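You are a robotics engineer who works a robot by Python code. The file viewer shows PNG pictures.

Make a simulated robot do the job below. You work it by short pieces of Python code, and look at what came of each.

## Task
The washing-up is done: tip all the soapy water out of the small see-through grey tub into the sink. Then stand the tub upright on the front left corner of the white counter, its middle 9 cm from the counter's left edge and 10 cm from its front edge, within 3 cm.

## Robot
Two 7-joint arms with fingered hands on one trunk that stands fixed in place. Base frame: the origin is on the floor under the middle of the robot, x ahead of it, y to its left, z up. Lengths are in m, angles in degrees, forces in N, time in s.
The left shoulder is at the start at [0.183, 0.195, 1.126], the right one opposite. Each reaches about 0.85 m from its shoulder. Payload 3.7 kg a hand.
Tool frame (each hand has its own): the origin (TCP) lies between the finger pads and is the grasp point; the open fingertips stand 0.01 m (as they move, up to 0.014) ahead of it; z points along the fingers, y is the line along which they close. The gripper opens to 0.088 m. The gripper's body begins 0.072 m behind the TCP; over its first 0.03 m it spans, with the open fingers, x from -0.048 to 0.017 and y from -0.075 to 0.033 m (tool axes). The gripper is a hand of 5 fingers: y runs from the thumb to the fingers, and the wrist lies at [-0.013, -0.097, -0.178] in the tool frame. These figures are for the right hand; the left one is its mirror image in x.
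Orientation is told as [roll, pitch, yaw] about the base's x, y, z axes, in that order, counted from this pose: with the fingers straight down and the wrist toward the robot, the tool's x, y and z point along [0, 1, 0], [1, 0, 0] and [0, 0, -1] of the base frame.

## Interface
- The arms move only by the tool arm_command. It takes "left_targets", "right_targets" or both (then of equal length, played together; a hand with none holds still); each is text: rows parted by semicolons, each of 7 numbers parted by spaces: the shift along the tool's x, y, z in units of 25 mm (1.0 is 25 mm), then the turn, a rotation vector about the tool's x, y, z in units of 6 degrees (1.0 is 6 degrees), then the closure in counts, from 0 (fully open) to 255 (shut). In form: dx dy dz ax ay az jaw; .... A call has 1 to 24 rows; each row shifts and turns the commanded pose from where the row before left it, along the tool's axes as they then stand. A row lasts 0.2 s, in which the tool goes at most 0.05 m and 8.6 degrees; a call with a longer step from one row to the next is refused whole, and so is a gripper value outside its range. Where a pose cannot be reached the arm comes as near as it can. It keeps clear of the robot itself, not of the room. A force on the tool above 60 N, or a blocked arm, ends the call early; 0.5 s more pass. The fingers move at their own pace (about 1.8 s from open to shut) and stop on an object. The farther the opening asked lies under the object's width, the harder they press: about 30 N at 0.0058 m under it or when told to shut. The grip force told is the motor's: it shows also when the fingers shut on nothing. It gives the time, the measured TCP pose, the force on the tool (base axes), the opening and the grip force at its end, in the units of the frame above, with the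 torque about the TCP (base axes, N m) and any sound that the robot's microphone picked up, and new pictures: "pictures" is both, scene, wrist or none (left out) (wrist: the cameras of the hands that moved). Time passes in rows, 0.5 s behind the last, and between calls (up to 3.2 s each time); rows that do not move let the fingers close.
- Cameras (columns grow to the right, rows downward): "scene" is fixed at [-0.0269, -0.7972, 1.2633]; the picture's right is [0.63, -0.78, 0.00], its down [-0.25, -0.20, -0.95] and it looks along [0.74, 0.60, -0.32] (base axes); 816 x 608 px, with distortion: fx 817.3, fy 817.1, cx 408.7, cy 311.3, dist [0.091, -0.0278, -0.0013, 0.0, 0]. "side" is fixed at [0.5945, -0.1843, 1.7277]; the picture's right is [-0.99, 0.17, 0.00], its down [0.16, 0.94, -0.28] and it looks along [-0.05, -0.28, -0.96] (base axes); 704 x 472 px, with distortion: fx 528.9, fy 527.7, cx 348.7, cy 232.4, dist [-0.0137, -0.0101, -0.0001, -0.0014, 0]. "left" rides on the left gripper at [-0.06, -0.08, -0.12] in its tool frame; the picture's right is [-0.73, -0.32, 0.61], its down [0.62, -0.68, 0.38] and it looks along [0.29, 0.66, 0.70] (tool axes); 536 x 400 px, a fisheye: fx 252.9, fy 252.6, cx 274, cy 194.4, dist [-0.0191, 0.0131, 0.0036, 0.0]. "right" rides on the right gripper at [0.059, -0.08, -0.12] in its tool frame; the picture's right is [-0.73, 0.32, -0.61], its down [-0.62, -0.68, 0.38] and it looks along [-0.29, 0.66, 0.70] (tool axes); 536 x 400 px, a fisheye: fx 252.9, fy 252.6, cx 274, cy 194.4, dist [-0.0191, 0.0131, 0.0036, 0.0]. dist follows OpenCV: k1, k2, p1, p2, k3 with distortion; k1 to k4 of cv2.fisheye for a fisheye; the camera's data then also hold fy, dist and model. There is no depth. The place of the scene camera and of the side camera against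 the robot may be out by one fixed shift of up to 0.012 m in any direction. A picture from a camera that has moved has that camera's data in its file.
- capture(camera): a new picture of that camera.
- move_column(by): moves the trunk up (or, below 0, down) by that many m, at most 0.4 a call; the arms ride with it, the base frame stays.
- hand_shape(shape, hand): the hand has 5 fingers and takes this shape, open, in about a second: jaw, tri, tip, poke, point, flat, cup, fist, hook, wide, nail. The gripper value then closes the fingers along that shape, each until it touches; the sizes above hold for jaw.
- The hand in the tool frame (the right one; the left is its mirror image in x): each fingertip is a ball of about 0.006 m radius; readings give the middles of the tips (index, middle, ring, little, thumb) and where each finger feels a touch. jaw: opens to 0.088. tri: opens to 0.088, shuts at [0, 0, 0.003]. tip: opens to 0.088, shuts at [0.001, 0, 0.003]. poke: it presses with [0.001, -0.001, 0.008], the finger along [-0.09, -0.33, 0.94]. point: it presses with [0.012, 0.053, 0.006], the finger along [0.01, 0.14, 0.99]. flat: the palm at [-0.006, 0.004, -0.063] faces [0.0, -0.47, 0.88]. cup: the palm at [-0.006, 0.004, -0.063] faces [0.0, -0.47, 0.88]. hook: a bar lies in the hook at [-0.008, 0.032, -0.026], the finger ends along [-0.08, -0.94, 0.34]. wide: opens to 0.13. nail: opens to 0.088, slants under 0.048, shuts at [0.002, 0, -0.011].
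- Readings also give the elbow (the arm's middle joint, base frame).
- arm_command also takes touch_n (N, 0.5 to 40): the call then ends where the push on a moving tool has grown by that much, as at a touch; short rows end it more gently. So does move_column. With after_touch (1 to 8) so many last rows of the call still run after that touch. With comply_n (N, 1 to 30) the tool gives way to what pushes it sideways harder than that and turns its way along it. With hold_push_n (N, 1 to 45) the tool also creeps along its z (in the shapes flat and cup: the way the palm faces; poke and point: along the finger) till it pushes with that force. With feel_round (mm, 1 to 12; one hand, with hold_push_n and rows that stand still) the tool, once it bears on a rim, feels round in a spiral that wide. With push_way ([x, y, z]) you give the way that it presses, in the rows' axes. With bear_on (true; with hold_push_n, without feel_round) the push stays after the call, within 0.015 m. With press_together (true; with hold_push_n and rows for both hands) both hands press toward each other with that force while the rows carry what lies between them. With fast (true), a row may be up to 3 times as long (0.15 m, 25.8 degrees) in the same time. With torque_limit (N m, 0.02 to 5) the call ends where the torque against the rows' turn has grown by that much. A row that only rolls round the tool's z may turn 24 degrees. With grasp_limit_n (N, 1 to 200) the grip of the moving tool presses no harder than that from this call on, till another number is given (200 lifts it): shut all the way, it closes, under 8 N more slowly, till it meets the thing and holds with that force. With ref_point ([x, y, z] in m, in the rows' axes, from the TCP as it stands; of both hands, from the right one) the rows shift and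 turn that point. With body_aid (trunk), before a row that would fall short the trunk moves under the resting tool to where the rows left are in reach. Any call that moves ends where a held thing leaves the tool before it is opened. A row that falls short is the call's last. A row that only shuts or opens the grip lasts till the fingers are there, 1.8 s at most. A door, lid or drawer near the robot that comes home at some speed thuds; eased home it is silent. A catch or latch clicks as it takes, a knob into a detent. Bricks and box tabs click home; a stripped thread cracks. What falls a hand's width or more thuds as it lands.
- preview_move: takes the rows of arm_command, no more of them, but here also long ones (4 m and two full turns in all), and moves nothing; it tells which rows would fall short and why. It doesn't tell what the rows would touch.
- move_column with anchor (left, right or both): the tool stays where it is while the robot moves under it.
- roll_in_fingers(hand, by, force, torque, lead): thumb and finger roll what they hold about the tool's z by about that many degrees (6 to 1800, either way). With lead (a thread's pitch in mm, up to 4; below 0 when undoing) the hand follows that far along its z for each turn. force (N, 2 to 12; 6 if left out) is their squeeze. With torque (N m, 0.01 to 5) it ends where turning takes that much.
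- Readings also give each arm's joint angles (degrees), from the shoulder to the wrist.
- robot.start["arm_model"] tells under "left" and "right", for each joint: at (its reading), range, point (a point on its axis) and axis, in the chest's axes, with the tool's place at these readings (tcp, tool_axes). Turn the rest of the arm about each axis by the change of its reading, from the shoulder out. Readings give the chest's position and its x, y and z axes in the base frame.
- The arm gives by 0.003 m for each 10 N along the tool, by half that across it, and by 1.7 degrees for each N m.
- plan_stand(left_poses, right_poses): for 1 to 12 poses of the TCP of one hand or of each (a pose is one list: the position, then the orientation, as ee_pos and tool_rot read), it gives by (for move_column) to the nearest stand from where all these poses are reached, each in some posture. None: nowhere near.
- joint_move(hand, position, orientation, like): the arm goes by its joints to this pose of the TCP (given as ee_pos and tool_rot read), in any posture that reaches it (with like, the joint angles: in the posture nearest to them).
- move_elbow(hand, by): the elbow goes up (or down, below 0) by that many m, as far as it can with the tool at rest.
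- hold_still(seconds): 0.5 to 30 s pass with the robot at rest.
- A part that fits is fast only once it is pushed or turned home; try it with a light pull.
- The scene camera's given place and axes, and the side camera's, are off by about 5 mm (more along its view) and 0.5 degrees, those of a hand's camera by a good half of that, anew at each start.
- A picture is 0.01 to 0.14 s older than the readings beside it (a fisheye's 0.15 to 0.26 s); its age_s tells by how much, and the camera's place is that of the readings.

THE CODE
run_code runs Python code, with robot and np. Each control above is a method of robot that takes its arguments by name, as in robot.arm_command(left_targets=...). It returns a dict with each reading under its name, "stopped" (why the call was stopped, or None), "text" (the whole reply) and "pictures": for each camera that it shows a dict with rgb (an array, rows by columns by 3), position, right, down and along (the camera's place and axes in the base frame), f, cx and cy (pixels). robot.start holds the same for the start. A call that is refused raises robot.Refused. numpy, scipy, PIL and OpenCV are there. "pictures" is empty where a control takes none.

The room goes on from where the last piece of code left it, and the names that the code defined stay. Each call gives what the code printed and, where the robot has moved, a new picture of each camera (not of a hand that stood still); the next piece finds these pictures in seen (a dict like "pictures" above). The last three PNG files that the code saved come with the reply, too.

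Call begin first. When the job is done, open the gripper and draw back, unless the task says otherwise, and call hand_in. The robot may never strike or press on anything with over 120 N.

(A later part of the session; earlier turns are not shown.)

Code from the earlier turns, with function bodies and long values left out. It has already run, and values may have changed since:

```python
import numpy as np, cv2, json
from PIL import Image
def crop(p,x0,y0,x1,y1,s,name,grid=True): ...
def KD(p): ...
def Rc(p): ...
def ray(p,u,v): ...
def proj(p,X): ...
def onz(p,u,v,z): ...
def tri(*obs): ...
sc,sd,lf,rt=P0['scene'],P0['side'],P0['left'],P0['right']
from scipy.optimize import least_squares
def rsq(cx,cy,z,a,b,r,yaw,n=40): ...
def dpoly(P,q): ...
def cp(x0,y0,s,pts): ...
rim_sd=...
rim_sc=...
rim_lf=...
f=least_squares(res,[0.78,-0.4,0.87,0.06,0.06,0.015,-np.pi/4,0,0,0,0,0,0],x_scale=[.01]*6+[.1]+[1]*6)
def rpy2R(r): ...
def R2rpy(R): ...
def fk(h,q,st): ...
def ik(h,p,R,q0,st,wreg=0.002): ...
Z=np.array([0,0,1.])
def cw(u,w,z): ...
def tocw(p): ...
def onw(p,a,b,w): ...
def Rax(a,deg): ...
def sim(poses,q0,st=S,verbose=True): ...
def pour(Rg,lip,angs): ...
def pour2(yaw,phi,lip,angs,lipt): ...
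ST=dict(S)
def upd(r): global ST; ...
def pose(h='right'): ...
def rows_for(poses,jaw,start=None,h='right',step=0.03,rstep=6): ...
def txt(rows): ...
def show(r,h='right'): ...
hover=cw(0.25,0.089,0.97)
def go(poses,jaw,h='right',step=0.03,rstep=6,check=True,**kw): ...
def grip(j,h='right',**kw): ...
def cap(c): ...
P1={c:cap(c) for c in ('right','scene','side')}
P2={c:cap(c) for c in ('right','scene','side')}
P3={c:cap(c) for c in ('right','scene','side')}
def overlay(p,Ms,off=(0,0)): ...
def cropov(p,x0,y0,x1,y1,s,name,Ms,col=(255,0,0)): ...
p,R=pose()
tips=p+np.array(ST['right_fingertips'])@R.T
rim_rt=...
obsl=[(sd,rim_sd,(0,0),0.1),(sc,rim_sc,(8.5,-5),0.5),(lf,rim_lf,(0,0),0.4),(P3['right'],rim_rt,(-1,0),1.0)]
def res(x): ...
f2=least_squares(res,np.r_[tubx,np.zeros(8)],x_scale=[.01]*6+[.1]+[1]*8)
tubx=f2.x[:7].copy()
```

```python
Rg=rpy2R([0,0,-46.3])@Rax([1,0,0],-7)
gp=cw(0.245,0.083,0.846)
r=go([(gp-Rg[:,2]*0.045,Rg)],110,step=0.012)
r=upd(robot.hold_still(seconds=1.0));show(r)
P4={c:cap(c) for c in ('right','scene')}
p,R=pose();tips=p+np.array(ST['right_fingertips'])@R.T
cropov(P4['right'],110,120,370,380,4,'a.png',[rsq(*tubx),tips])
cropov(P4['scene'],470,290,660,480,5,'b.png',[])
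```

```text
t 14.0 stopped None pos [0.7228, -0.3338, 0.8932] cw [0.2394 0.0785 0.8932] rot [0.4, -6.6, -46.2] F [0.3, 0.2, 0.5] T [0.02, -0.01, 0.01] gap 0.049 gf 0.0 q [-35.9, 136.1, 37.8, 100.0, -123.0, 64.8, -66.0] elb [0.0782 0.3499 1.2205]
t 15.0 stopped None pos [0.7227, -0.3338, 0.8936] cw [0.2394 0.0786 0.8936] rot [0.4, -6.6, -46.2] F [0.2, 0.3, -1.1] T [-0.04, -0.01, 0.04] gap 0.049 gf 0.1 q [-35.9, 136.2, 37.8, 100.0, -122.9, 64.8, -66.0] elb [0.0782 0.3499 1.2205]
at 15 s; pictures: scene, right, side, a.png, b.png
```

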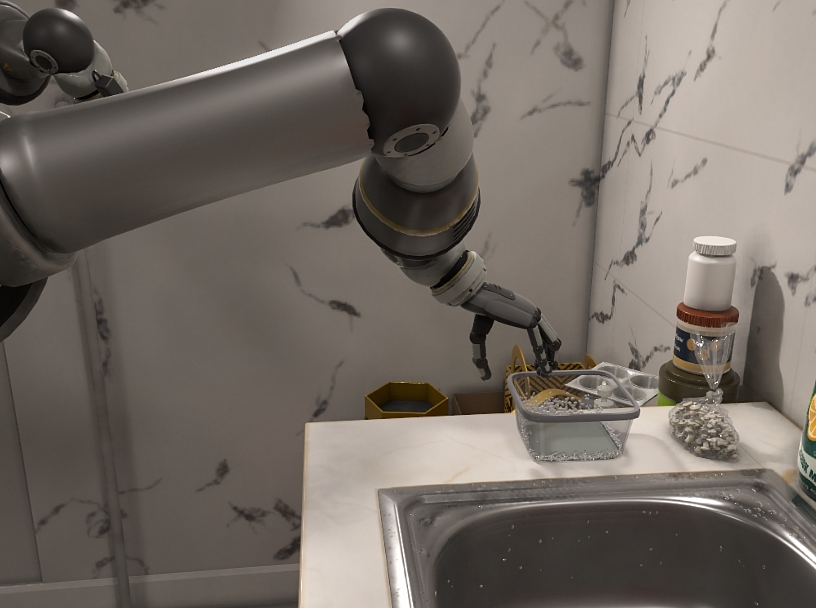

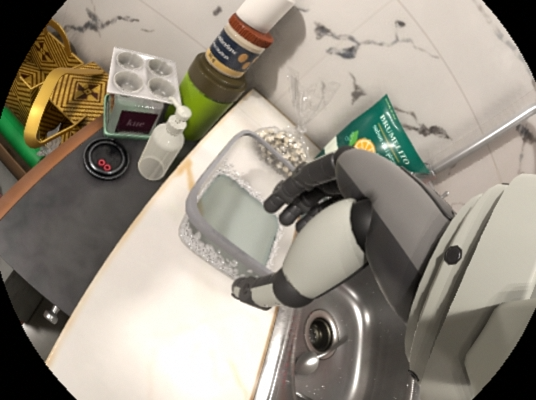

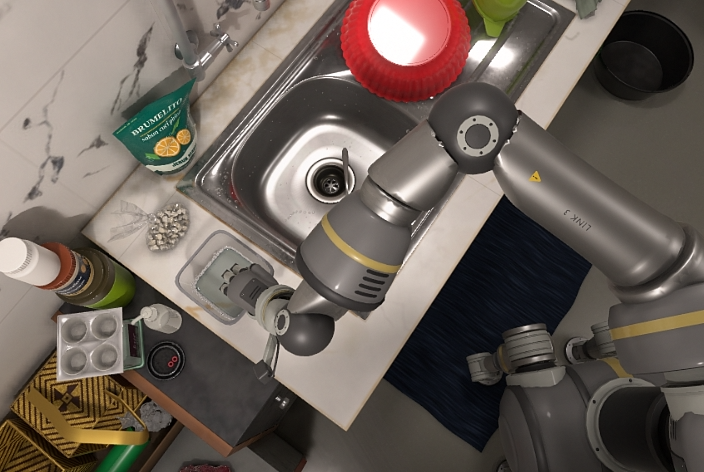

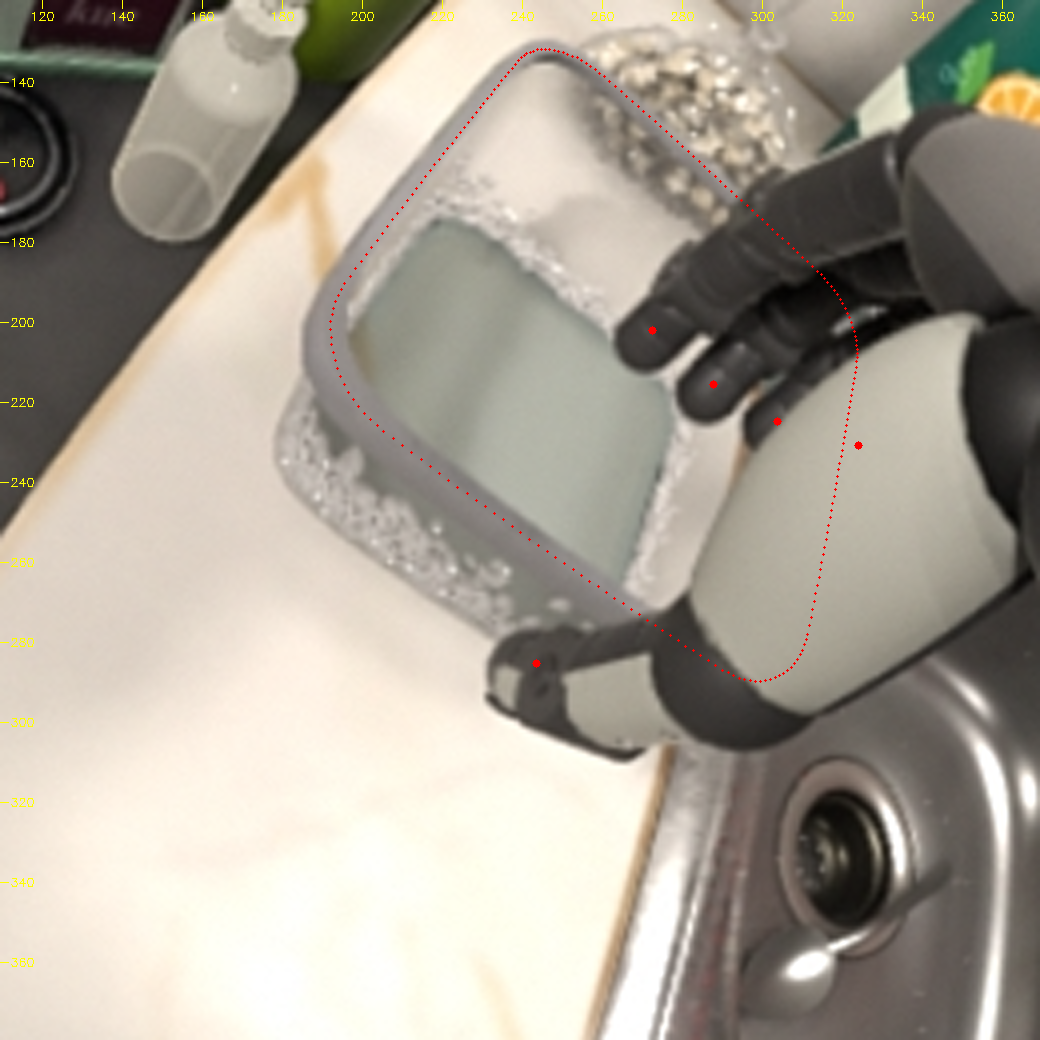

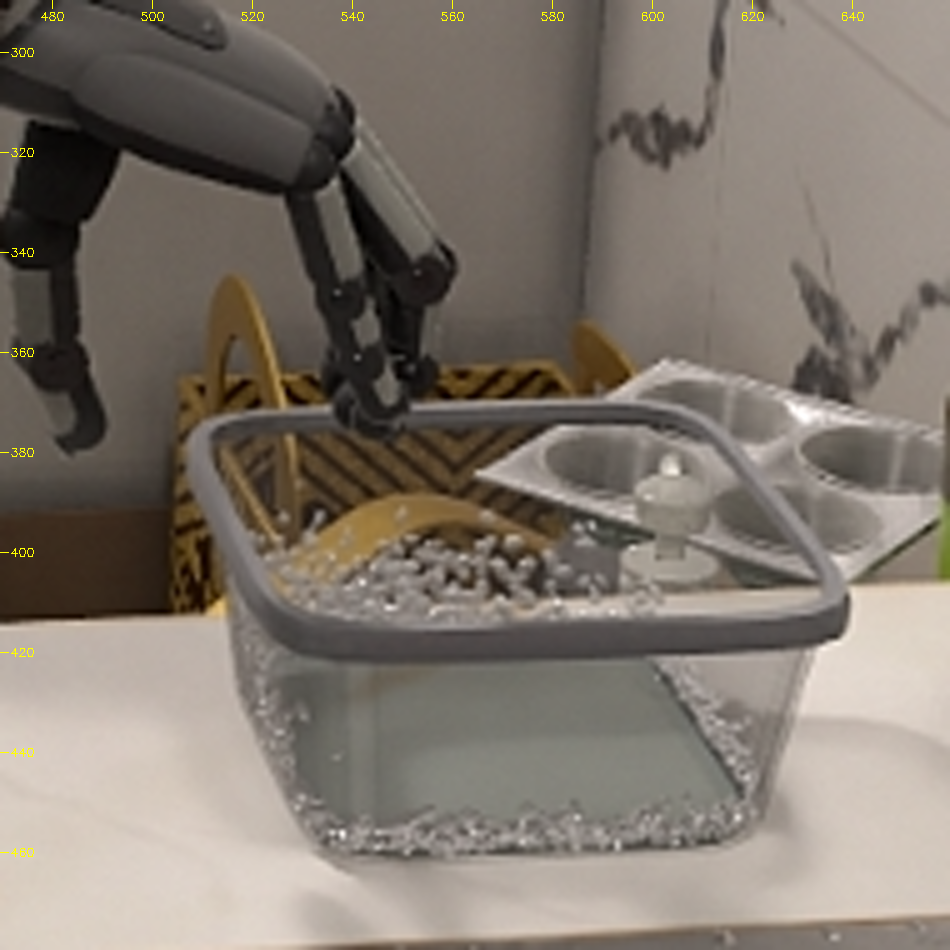

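```python
# tub frame T: x = depth (away from the thumb), y = left, z = up, origin at the middle of the rim top
Rt0=Rax(Z,-46.3); ct0=np.array([tubx[0],tubx[1],0.865])
G_R=Rt0.T@Rg; G_p=Rt0.T@(gp-ct0)   # tool in tub frame
def tool_from_tub(c,Rt): return c+Rt@G_p, Rt@G_R
lipT=np.array([0.057,-0.054,0])
def tubpour(yaw,a,lip,phi=45):
    d=np.array([np.cos(np.radians(phi)),-np.sin(np.radians(phi)),0]); ax=np.cross(Z,d)
    Rt=Rax(Z,yaw)@Rax(ax,a)
    return tool_from_tub(lip-Rt@lipT,Rt)
for yaw in (-60,-75,-90):
    path=[(gp,Rg),(gp+0.06*Z,Rg)]+[tubpour(yaw,a,cw(0.32,0.34,zz)) for a,zz in [(0,0.925),(20,0.915),(40,0.90),(60,0.89),(80,0.88),(100,0.88),(115,0.88),(130,0.88)]]
    rows=rows_for(path,110,step=1,rstep=180)
    print(yaw,robot.preview_move(right_targets=txt(rows))['text'])
    sim(path,ST['right_joint angles'],ST)
```

```text
-60 every row is in reach
right fingertips at the last pose, as now bent (base frame): [[0.565, -0.624, 0.974], [0.555, -0.615, 0.967], [0.548, -0.609, 0.957], [0.537, -0.609, 0.946], [0.513, -0.632, 1.009]]
[ -42.  137.   37.   97. -127.   62.  -62.] 0.0 elb [0.09 0.34 1.2 ] wr [0.13 0.09 1.01]
[ -34.  135.   38.  100. -122.   66.  -68.] 0.0 elb [0.08 0.36 1.23] wr [0.13 0.09 1.07]
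[ -16.  108.   25.  120. -132.   80.  -67.] 0.0 elb [0.05 0.51 1.19] wr [0.11 0.23 1.07]
[  -6.   91.   31.  117. -120.   76.  -82.] 0.0 elb [0.02 0.57 1.13] wr [0.14 0.29 1.12]
[  -0.   79.   38.  110. -105.   75.  -96.] 0.0 elb [-0.01  0.6   1.07] wr [0.18 0.36 1.14]
[   4.   72.   42.   98.  -88.   75. -107.] 0.0 elb [-0.02  0.6   1.04] wr [0.22 0.43 1.13]
[  11.   67.   40.   83.  -72.   79. -117.] 0.0 elb [-0.02  0.59  1.01] wr [0.26 0.5  1.1 ]
[  22.   66.   34.   64.  -58.   87. -124.] 0.0 elb [-0.01  0.57  1.  ] wr [0.29 0.56 1.05]
[  35.   64.   26.   46.  -51.   96. -127.] 0.0 elb [0.01 0.54 1.  ] wr [0.31 0.59 1.  ]
[  65.   63.   13.   11.  -56.  112. -134.] 0.25 elb [0.05 0.49 1.03] wr [0.32 0.61 0.94]
-75 every row is in reach
right fingertips at the last pose, as now bent (base frame): [[0.553, -0.615, 0.974], [0.547, -0.604, 0.967], [0.541, -0.596, 0.957], [0.531, -0.594, 0.946], [0.501, -0.61, 1.009]]
[ -42.  137.   37.   97. -127.   62.  -62.] 0.0 elb [0.09 0.34 1.2 ] wr [0.13 0.09 1.01]
[ -34.  135.   38.  100. -122.   66.  -68.] 0.0 elb [0.08 0.36 1.23] wr [0.13 0.09 1.07]
[ -26.  120.   31.  108. -120.   82.  -55.] 0.0 elb [0.07 0.45 1.22] wr [0.14 0.18 1.07]
[ -16.  105.   34.  111. -116.   75.  -62.] 0.0 elb [0.05 0.52 1.18] wr [0.16 0.24 1.12]
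[  -9.   89.   39.  109. -109.   70.  -73.] 0.0 elb [0.01 0.58 1.12] wr [0.18 0.32 1.14]
[ -4.  75.  45. 104. -97.  67. -86.] 0.0 elb [-0.02  0.6   1.06] wr [0.2  0.4  1.13]
[  1.  65.  47.  95. -82.  67. -98.] 0.0 elb [-0.05  0.61  1.01] wr [0.22 0.48 1.1 ]
[   8.   57.   48.   83.  -67.   71. -108.] 0.0 elb [-0.06  0.59  0.97] wr [0.24 0.55 1.05]
[  15.   53.   48.   73.  -58.   76. -113.] 0.0 elb [-0.06  0.57  0.94] wr [0.25 0.58 1.  ]
[  22.   49.   47.   61.  -50.   82. -117.] 0.0 elb [-0.05  0.55  0.92] wr [0.25 0.6  0.94]
-90 every row is in reach
right fingertips at the last pose, as now bent (base frame): [[0.545, -0.604, 0.974], [0.542, -0.591, 0.966], [0.538, -0.582, 0.957], [0.529, -0.577, 0.945], [0.496, -0.585, 1.009]]
[ -42.  137.   37.   97. -127.   62.  -62.] 0.0 elb [0.09 0.34 1.2 ] wr [0.13 0.09 1.01]
[ -34.  135.   38.  100. -122.   66.  -68.] 0.0 elb [0.08 0.36 1.23] wr [0.13 0.09 1.07]
[ -33.  129.   35.   93. -109.   85.  -50.] 0.0 elb [0.08 0.39 1.22] wr [0.19 0.14 1.07]
[ -24.  115.   38.  101. -110.   78.  -50.] 0.0 elb [0.06 0.47 1.21] wr [0.19 0.2  1.12]
[ -17.   98.   41.  106. -111.   70.  -53.] 0.0 elb [0.03 0.55 1.16] wr [0.19 0.28 1.14]
[ -12.   80.   47.  107. -107.   63.  -62.] 0.0 elb [-0.01  0.6   1.08] wr [0.19 0.37 1.13]
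[ -8.  65.  51. 105. -96.  56. -74.] 0.0 elb [-0.06  0.62  1.02] wr [0.19 0.45 1.1 ]
[ -1.  53.  53.  99. -80.  54. -90.] 0.0 elb [-0.09  0.61  0.95] wr [0.19 0.52 1.05]
[   6.   44.   54.   92.  -68.   57. -100.] 0.0 elb [-0.11  0.58  0.91] wr [0.19 0.56 1.  ]
[  13.   37.   55.   84.  -59.   63. -108.] 0.0 elb [-0.11  0.55  0.88] wr [0.19 0.58 0.94]
at 15 s; pictures: scene, side
```

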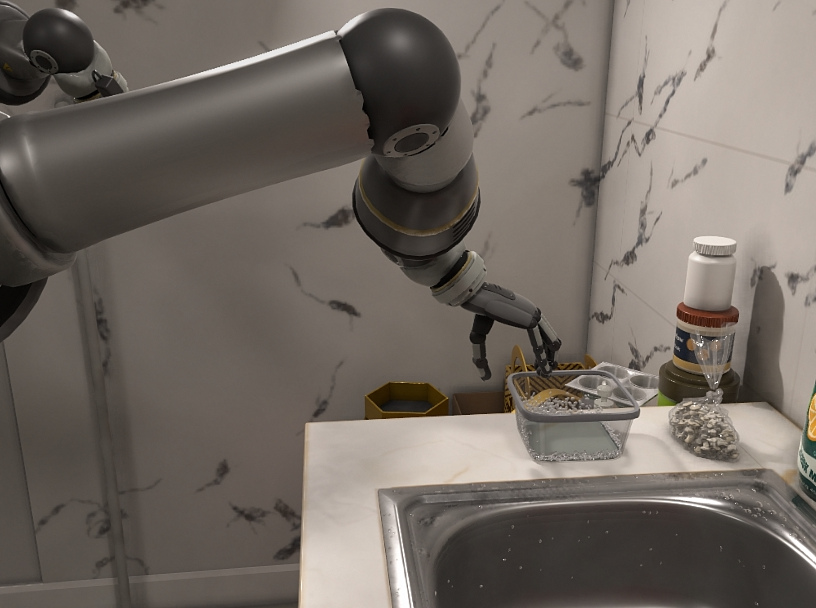

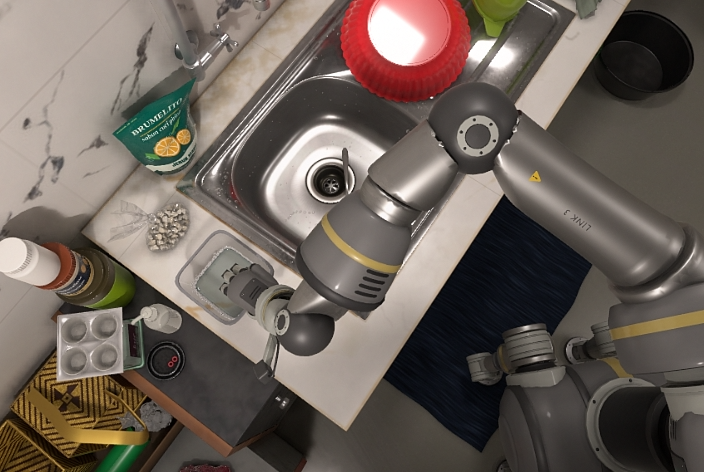

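```python
r=go([(gp,Rg)],110,step=0.008,touch_n=5)
r=grip(170)
P5={c:cap(c) for c in ('right','scene')}
p,R=pose();tips=p+np.array(ST['right_fingertips'])@R.T
cropov(P5['right'],150,100,410,360,4,'a.png',[rsq(*tubx),tips])
cropov(P5['scene'],470,320,660,480,5,'b.png',[])
```

```text
t 17.2 stopped None pos [0.7219, -0.3434, 0.8457] cw [0.2456 0.0859 0.8457] rot [-0.3, -7.1, -46.3] F [-0.6, -0.7, 0.4] T [0.01, 0.0, 0.02] gap 0.049 gf 0.0 q [-41.6, 137.7, 36.1, 97.1, -127.3, 61.8, -61.7] elb [0.0844 0.3364 1.2011]
t 18.6 stopped None pos [0.7219, -0.3433, 0.8461] cw [0.2455 0.0858 0.8461] rot [-0.3, -7.1, -46.3] F [0.0, -0.6, 0.8] T [0.01, -0.02, 0.0] gap 0.0279 gf 0.1 q [-41.6, 137.7, 36.1, 97.1, -127.3, 61.8, -61.7] elb [0.0844 0.3364 1.2011]
[[0.0046, 0.0211, 0.0033], [-0.0089, 0.0202, 0.0039], [-0.0234, 0.0207, -0.0002], [-0.0347, 0.0232, -0.0102], [0.0006, -0.0203, 0.0021]]
at 19 s; pictures: scene, right, side, a.png, b.png
```

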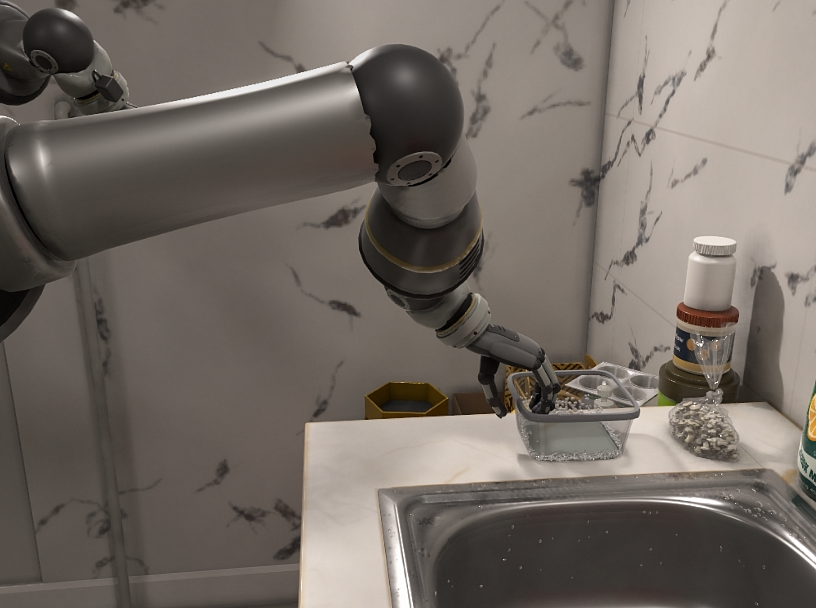

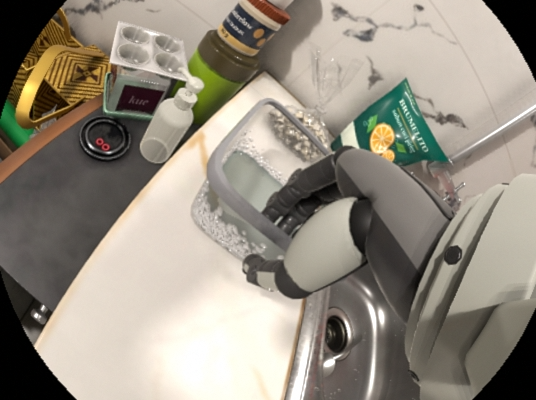

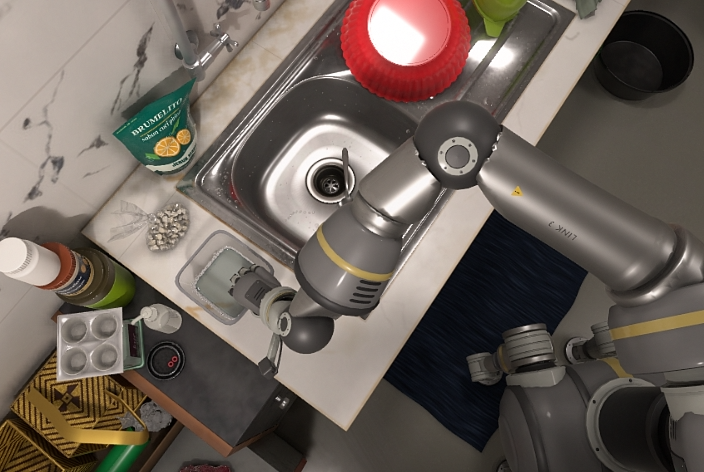

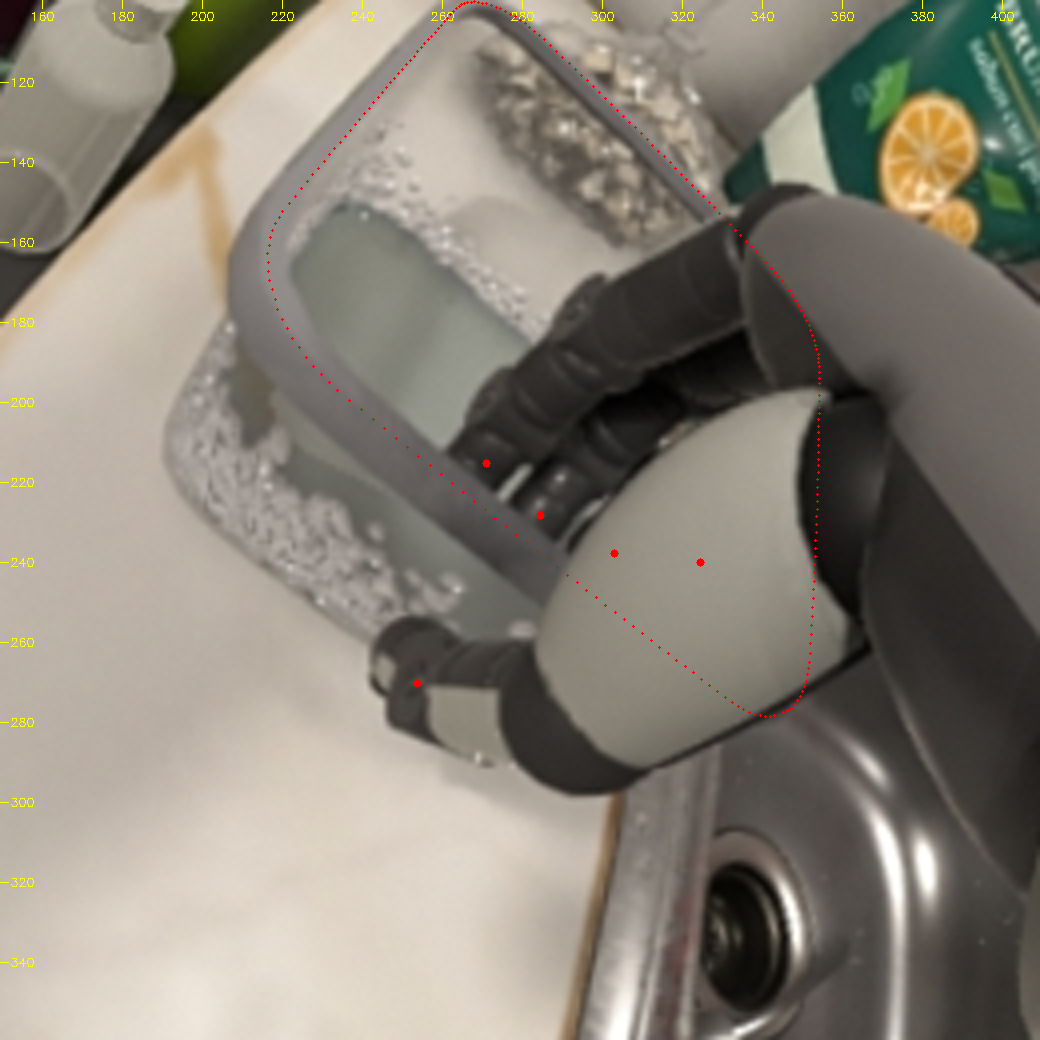

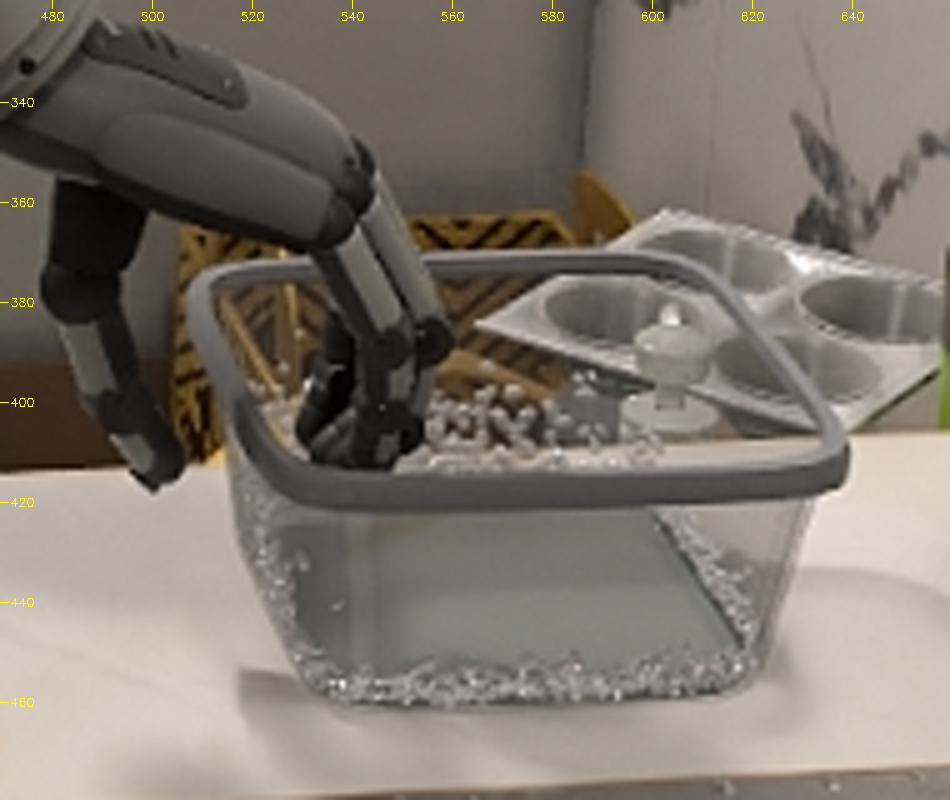

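```python
r=grip(255,grasp_limit_n=7)
r=upd(robot.hold_still(seconds=1.0));show(r);print(r['text'])
P6={c:cap(c) for c in ('right','scene')}
p,R=pose();tips=p+np.array(ST['right_fingertips'])@R.T
cropov(P6['right'],150,80,410,340,4,'a.png',[rsq(*tubx),tips])
cropov(P6['scene'],470,320,660,480,5,'b.png',[])
```

```text
t 20.1 stopped None pos [0.7219, -0.3432, 0.8461] cw [0.2454 0.0858 0.8461] rot [-0.2, -7.1, -46.0] F [-0.4, 0.5, 0.8] T [-0.01, 0.04, 0.04] gap 0.0001 gf 6.9 q [-41.6, 137.7, 36.1, 97.1, -127.3, 61.8, -61.7] elb [0.0844 0.3364 1.2011]
[[0.005, 0.0031, 0.0036], [-0.0091, 0.0035, 0.0035], [-0.0229, 0.0024, 0.0003], [-0.0374, 0.0022, -0.0095], [0.0004, -0.0098, 0.0031]]
t 21.1 stopped None pos [0.7219, -0.3433, 0.846] cw [0.2455 0.0858 0.846 ] rot [-0.2, -7.1, -46.0] F [1.0, 0.3, -0.7] T [0.01, -0.02, -0.01] gap 0.0001 gf 6.9 q [-41.6, 137.7, 36.1, 97.1, -127.4, 61.8, -61.7] elb [0.0844 0.3364 1.2011]
time: 21.1
left_ee_pos: [0.5998, 0.1395, 1.0604]
left_tool_rot: [0.0, 0.0, 0.1]
left_contact_force: [0.3, -0.6, 0.7]
left_mean force: [0.04, 0.27, 0.01]
left_ft_torque: [-0.01, 0.01, 0.0]
left_finger_gap: 0.0877
left_grasp_force: 0.1
left_shape: jaw
left_fingertips: [[-0.0054, 0.0491, 0.0008], [0.0091, 0.0494, 0.0035], [0.023, 0.0492, 0.0004], [0.0357, 0.0481, -0.0157], [0.0006, -0.05, 0.0002]]
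left_joint angles: [131.8, 52.2, -85.0, 126.6, -108.2, 88.0, -105.9]
left_elbow: [0.4026, 0.4402, 1.1868]
right_ee_pos: [0.7219, -0.3433, 0.846]
right_tool_rot: [-0.2, -7.1, -46.0]
right_contact_force: [1.0, 0.3, -0.7]
right_mean force: [0.09, 0.01, 0.03]
right_ft_torque: [0.01, -0.02, -0.01]
right_finger_gap: 0.0001
right_grasp_force: 6.9
right_shape: jaw
right_fingertips: [[0.005, 0.0031, 0.0036], [-0.0095, 0.002, 0.0029], [-0.0241, 0.0, 0.0001], [-0.0361, 0.0023, -0.0101], [0.0008, -0.0089, 0.0019]]
right_touch: [[0.0059, -0.0009, 0.0038], [-0.0081, -0.0034, 0.0034], [-0.0231, -0.005, 0.0009], -, [-0.0001, -0.0056, 0.0024]]
right_joint angles: [-41.6, 137.7, 36.1, 97.1, -127.4, 61.8, -61.7]
right_elbow: [0.4308, -0.4066, 1.2011]
trunk travel left (down, up): [-0.15, 0.265]
chest position: [0.1659, -0.0001, 1.1342]
chest axes: [[0.8933, 0.0, -0.4495], [0.0, 1.0, 0.0], [0.4495, 0.0, 0.8933]]
at 21 s; pictures: scene, right, side, a.png, b.png
```

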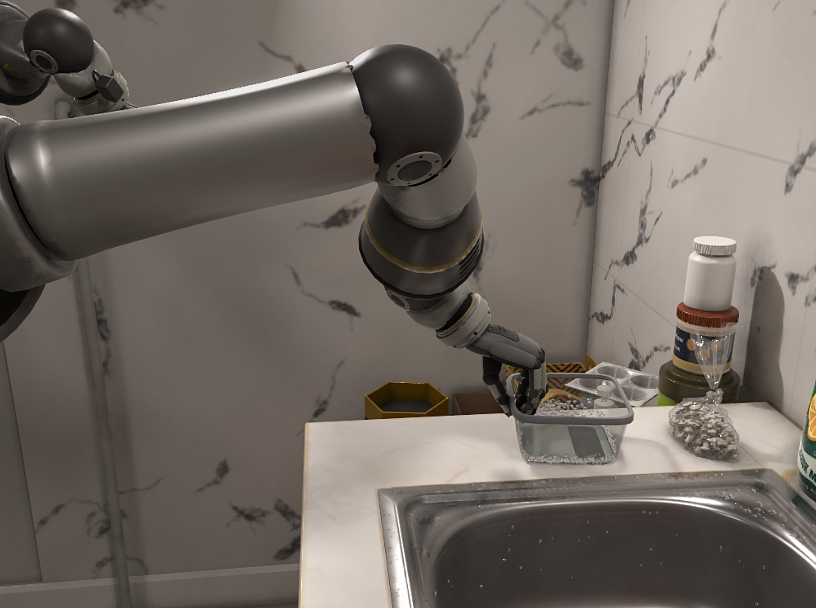

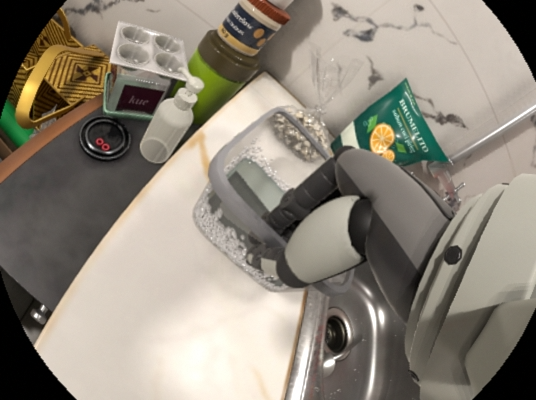

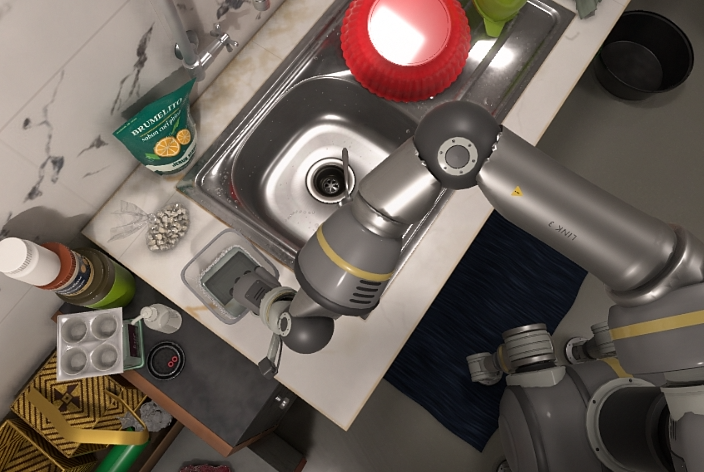

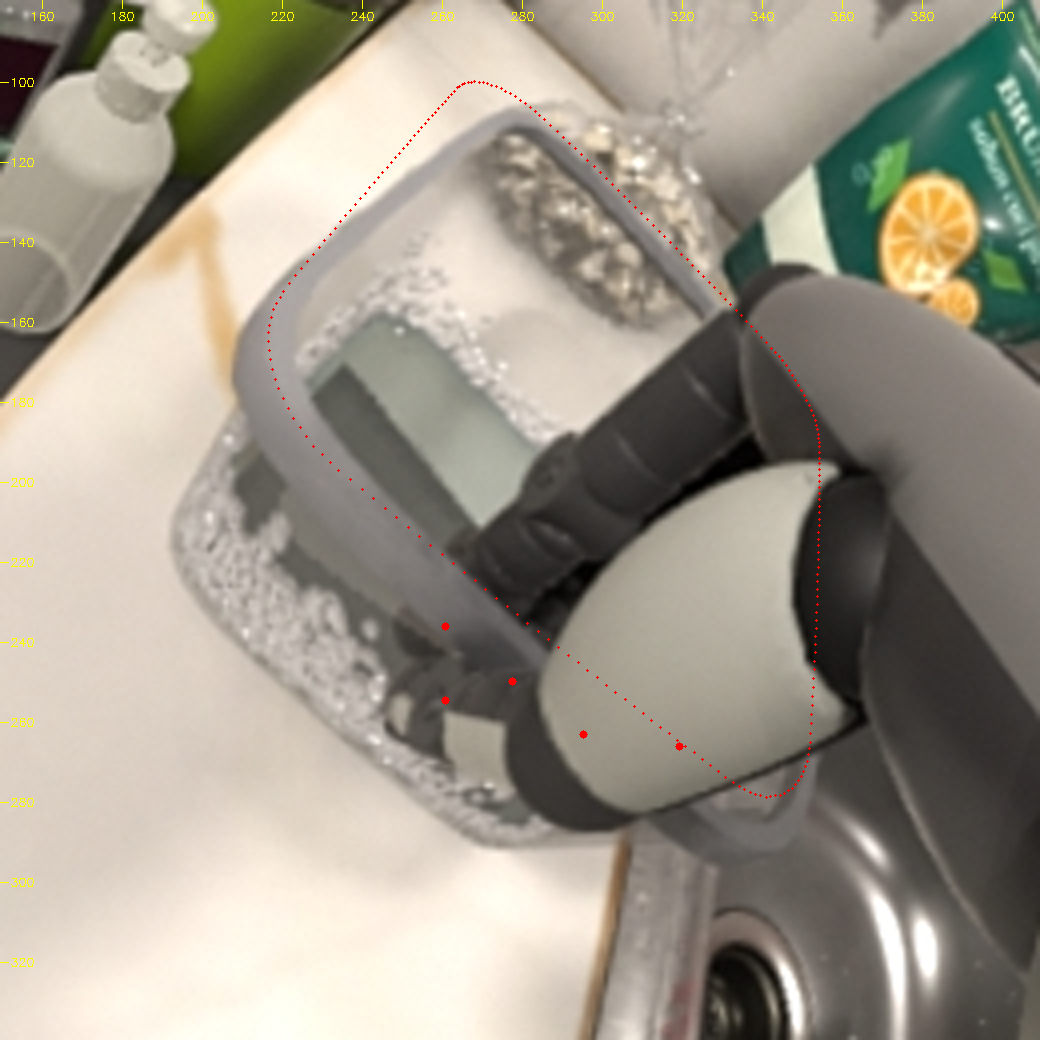

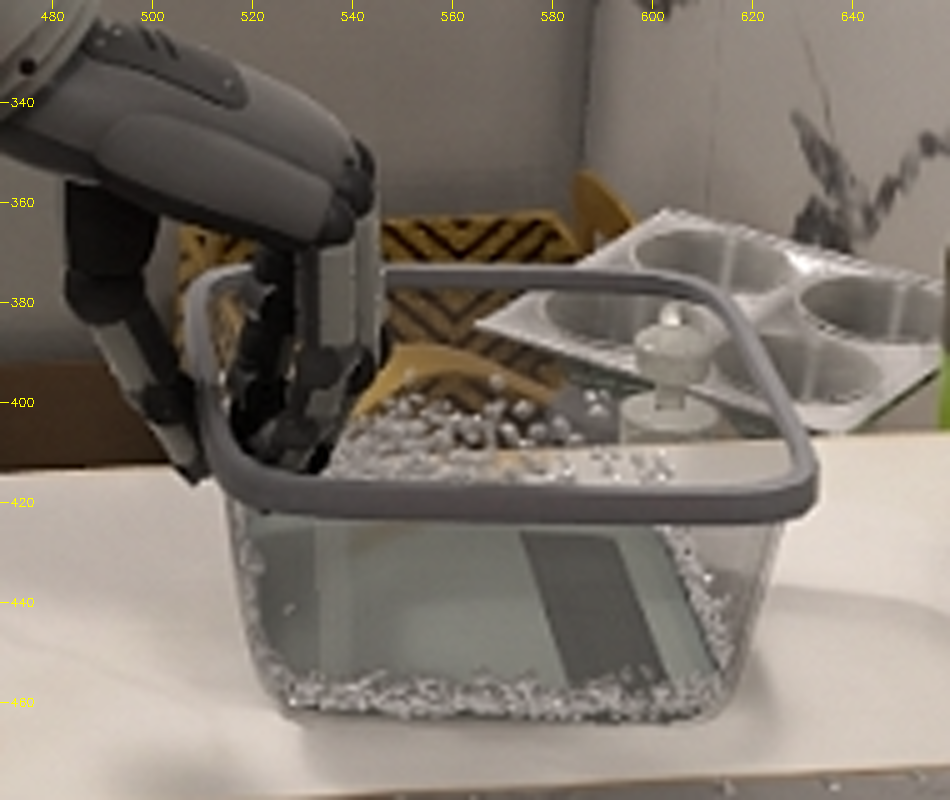

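```python
r=grip(255,grasp_limit_n=20)
r=upd(robot.hold_still(seconds=1.5));show(r);print(r['right_fingertips'],r.get('right_touch'),r['right_mean force'])
P7={c:cap(c) for c in ('right','scene','side')}
p,R=pose();tips=p+np.array(ST['right_fingertips'])@R.T
cropov(P7['right'],150,80,410,340,4,'a.png',[rsq(*tubx),tips])
cropov(P7['scene'],470,320,660,480,5,'b.png',[])
```

```text
t 21.7 stopped None pos [0.722, -0.3432, 0.846] cw [0.2455 0.0857 0.846 ] rot [-0.2, -7.1, -46.2] F [0.0, 0.2, 0.8] T [-0.01, 0.0, 0.01] gap 0.0001 gf 19.8 q [-41.6, 137.7, 36.1, 97.1, -127.4, 61.8, -61.6] elb [0.0844 0.3364 1.2011]
[[0.0069, 0.0025, 0.0038], [-0.0089, 0.0008, 0.002], [-0.0227, -0.0012, -0.0004], [-0.0365, 0.0014, -0.0098], [0.001, -0.0079, 0.0018]]
t 23.2 stopped None pos [0.7223, -0.3438, 0.8461] cw [0.2461 0.0859 0.8461] rot [-0.2, -7.2, -46.6] F [0.0, 0.6, -0.2] T [-0.03, 0.02, 0.0] gap 0.0001 gf 20.5 q [-41.6, 137.8, 36.2, 96.9, -127.2, 62.1, -61.4] elb [0.0859 0.3374 1.1997]
[[0.005, 0.0032, 0.0034], [-0.0097, 0.0009, 0.0026], [-0.0219, -0.0017, -0.0002], [-0.035, -0.0011, -0.0097], [0.001, -0.0079, 0.0018]] [[0.0062, 0.0003, 0.0039], [-0.0088, -0.0028, 0.003], [-0.0207, -0.006, -0.0001], None, [0.0013, -0.0038, 0.0016]] [0.1, 0.23, -0.16]
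at 23 s; pictures: scene, side, a.png, b.png
```

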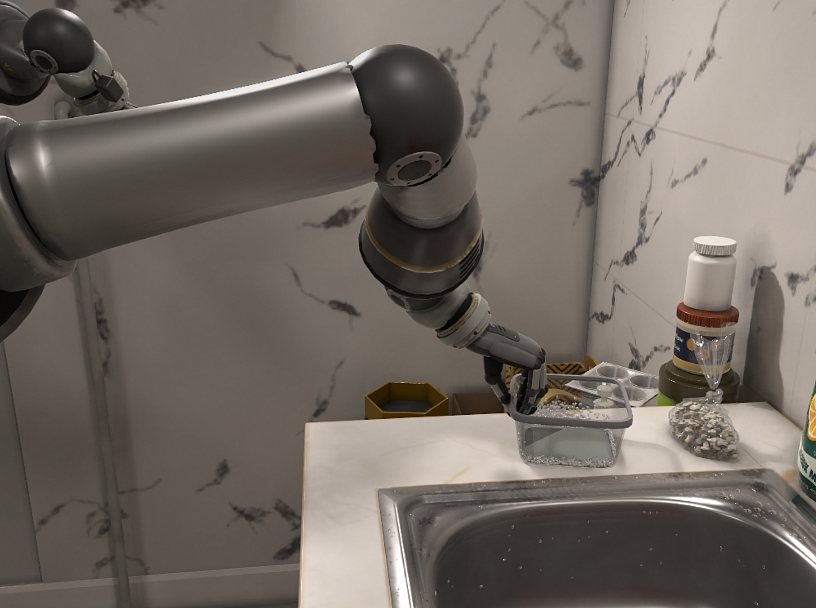

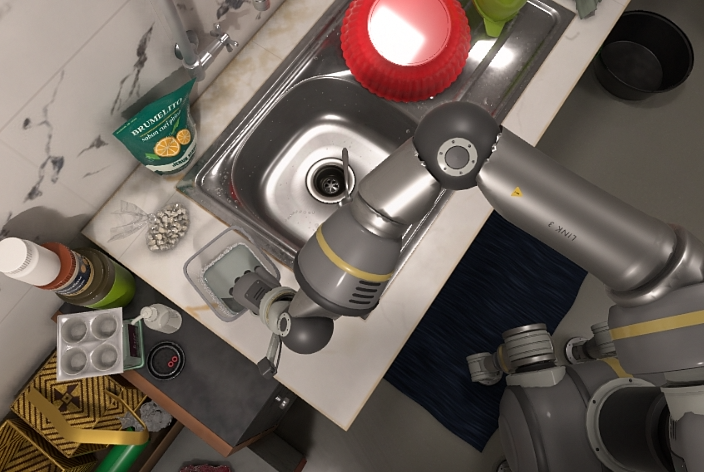

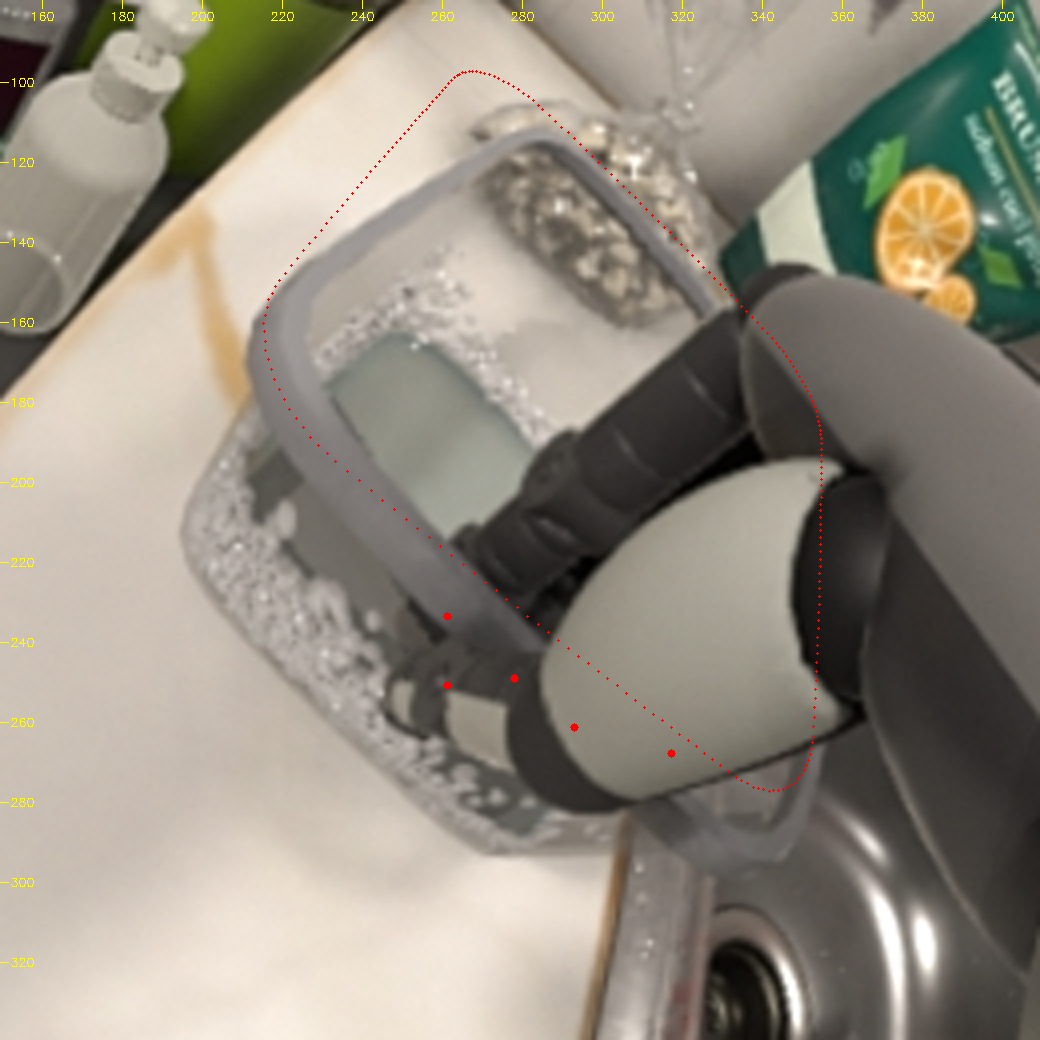

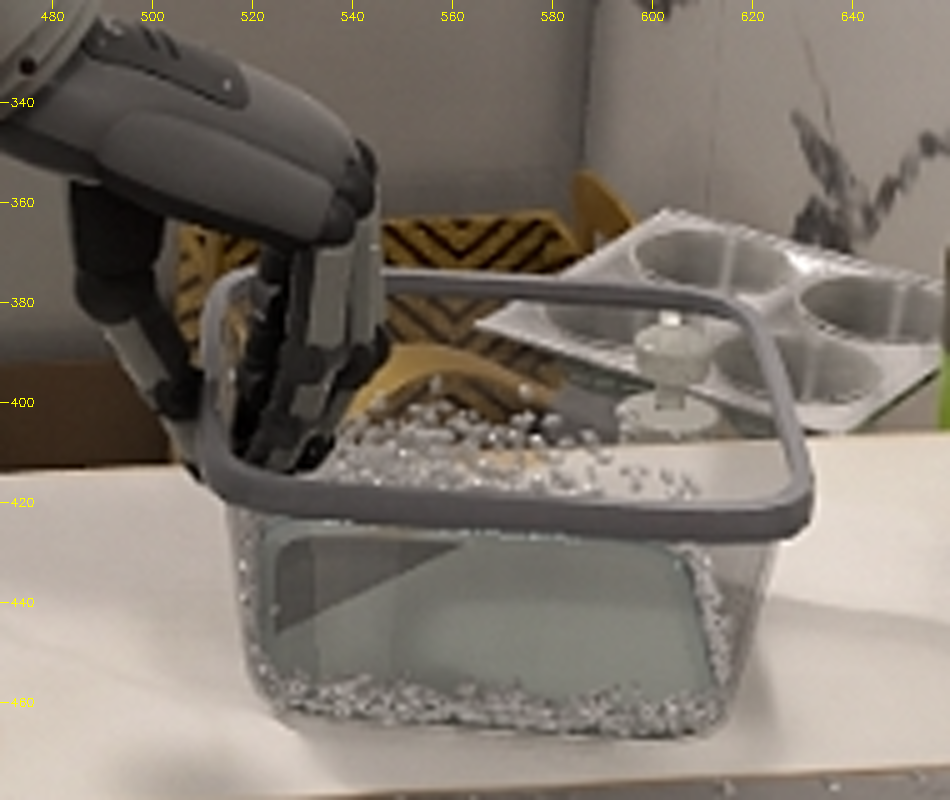

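```python
r=upd(robot.hold_still(seconds=2));print(r['right_fingertips'],r.get('right_touch'),r['right_mean force'])
p,R=pose()
r=go([(p+0.02*Z,R)],255,step=0.004)
r=upd(robot.hold_still(seconds=2));show(r);print(r['right_fingertips'],r.get('right_touch'),r['right_mean force'])
P8={c:cap(c) for c in ('right','scene','side')}
cropov(P8['right'],150,80,410,340,4,'a.png',[])
cropov(P8['scene'],470,320,660,480,5,'b.png',[])
cropov(P8['side'],160,200,320,350,6,'c.png',[])
```

```text
[[0.005, 0.0032, 0.0034], [-0.0097, 0.0009, 0.0026], [-0.0234, -0.0017, -0.0006], [-0.035, -0.0011, -0.0097], [0.001, -0.0079, 0.0018]] [[0.0056, 0.0001, 0.0042], [-0.0079, -0.0029, 0.0032], [-0.0219, -0.0054, 0.0003], None, [0.0013, -0.0044, 0.0013]] [0.04, 0.1, -0.03]
t 26.6 stopped None pos [0.722, -0.3429, 0.8659] cw [0.2453 0.0855 0.8659] rot [-0.2, -7.0, -46.6] F [0.5, 0.5, -0.1] T [0.07, 0.04, 0.02] gap 0.0001 gf 19.7 q [-39.3, 136.4, 37.4, 98.3, -125.6, 63.8, -64.0] elb [0.0838 0.3443 1.2107]
t 28.6 stopped None pos [0.7221, -0.3428, 0.8657] cw [0.2453 0.0853 0.8657] rot [-0.2, -7.0, -46.6] F [0.1, -0.5, -1.3] T [0.03, 0.01, 0.04] gap 0.0001 gf 20.2 q [-39.3, 136.4, 37.4, 98.2, -125.6, 63.7, -64.0] elb [0.0838 0.3443 1.2107]
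[[0.0054, 0.0037, 0.0046], [-0.0097, 0.0009, 0.0026], [-0.0224, -0.001, -0.0012], [-0.0353, 0.0, -0.01], [0.0014, -0.0069, 0.0018]] [[0.0065, 0.0009, 0.0033], [-0.0077, -0.002, 0.0036], [-0.021, -0.0051, -0.0017], [-0.0354, -0.0047, -0.0109], [0.0003, -0.0042, 0.003]] [0.08, -0.15, -0.77]
at 29 s; pictures: scene, right, side, a.png, b.png, c.png
```

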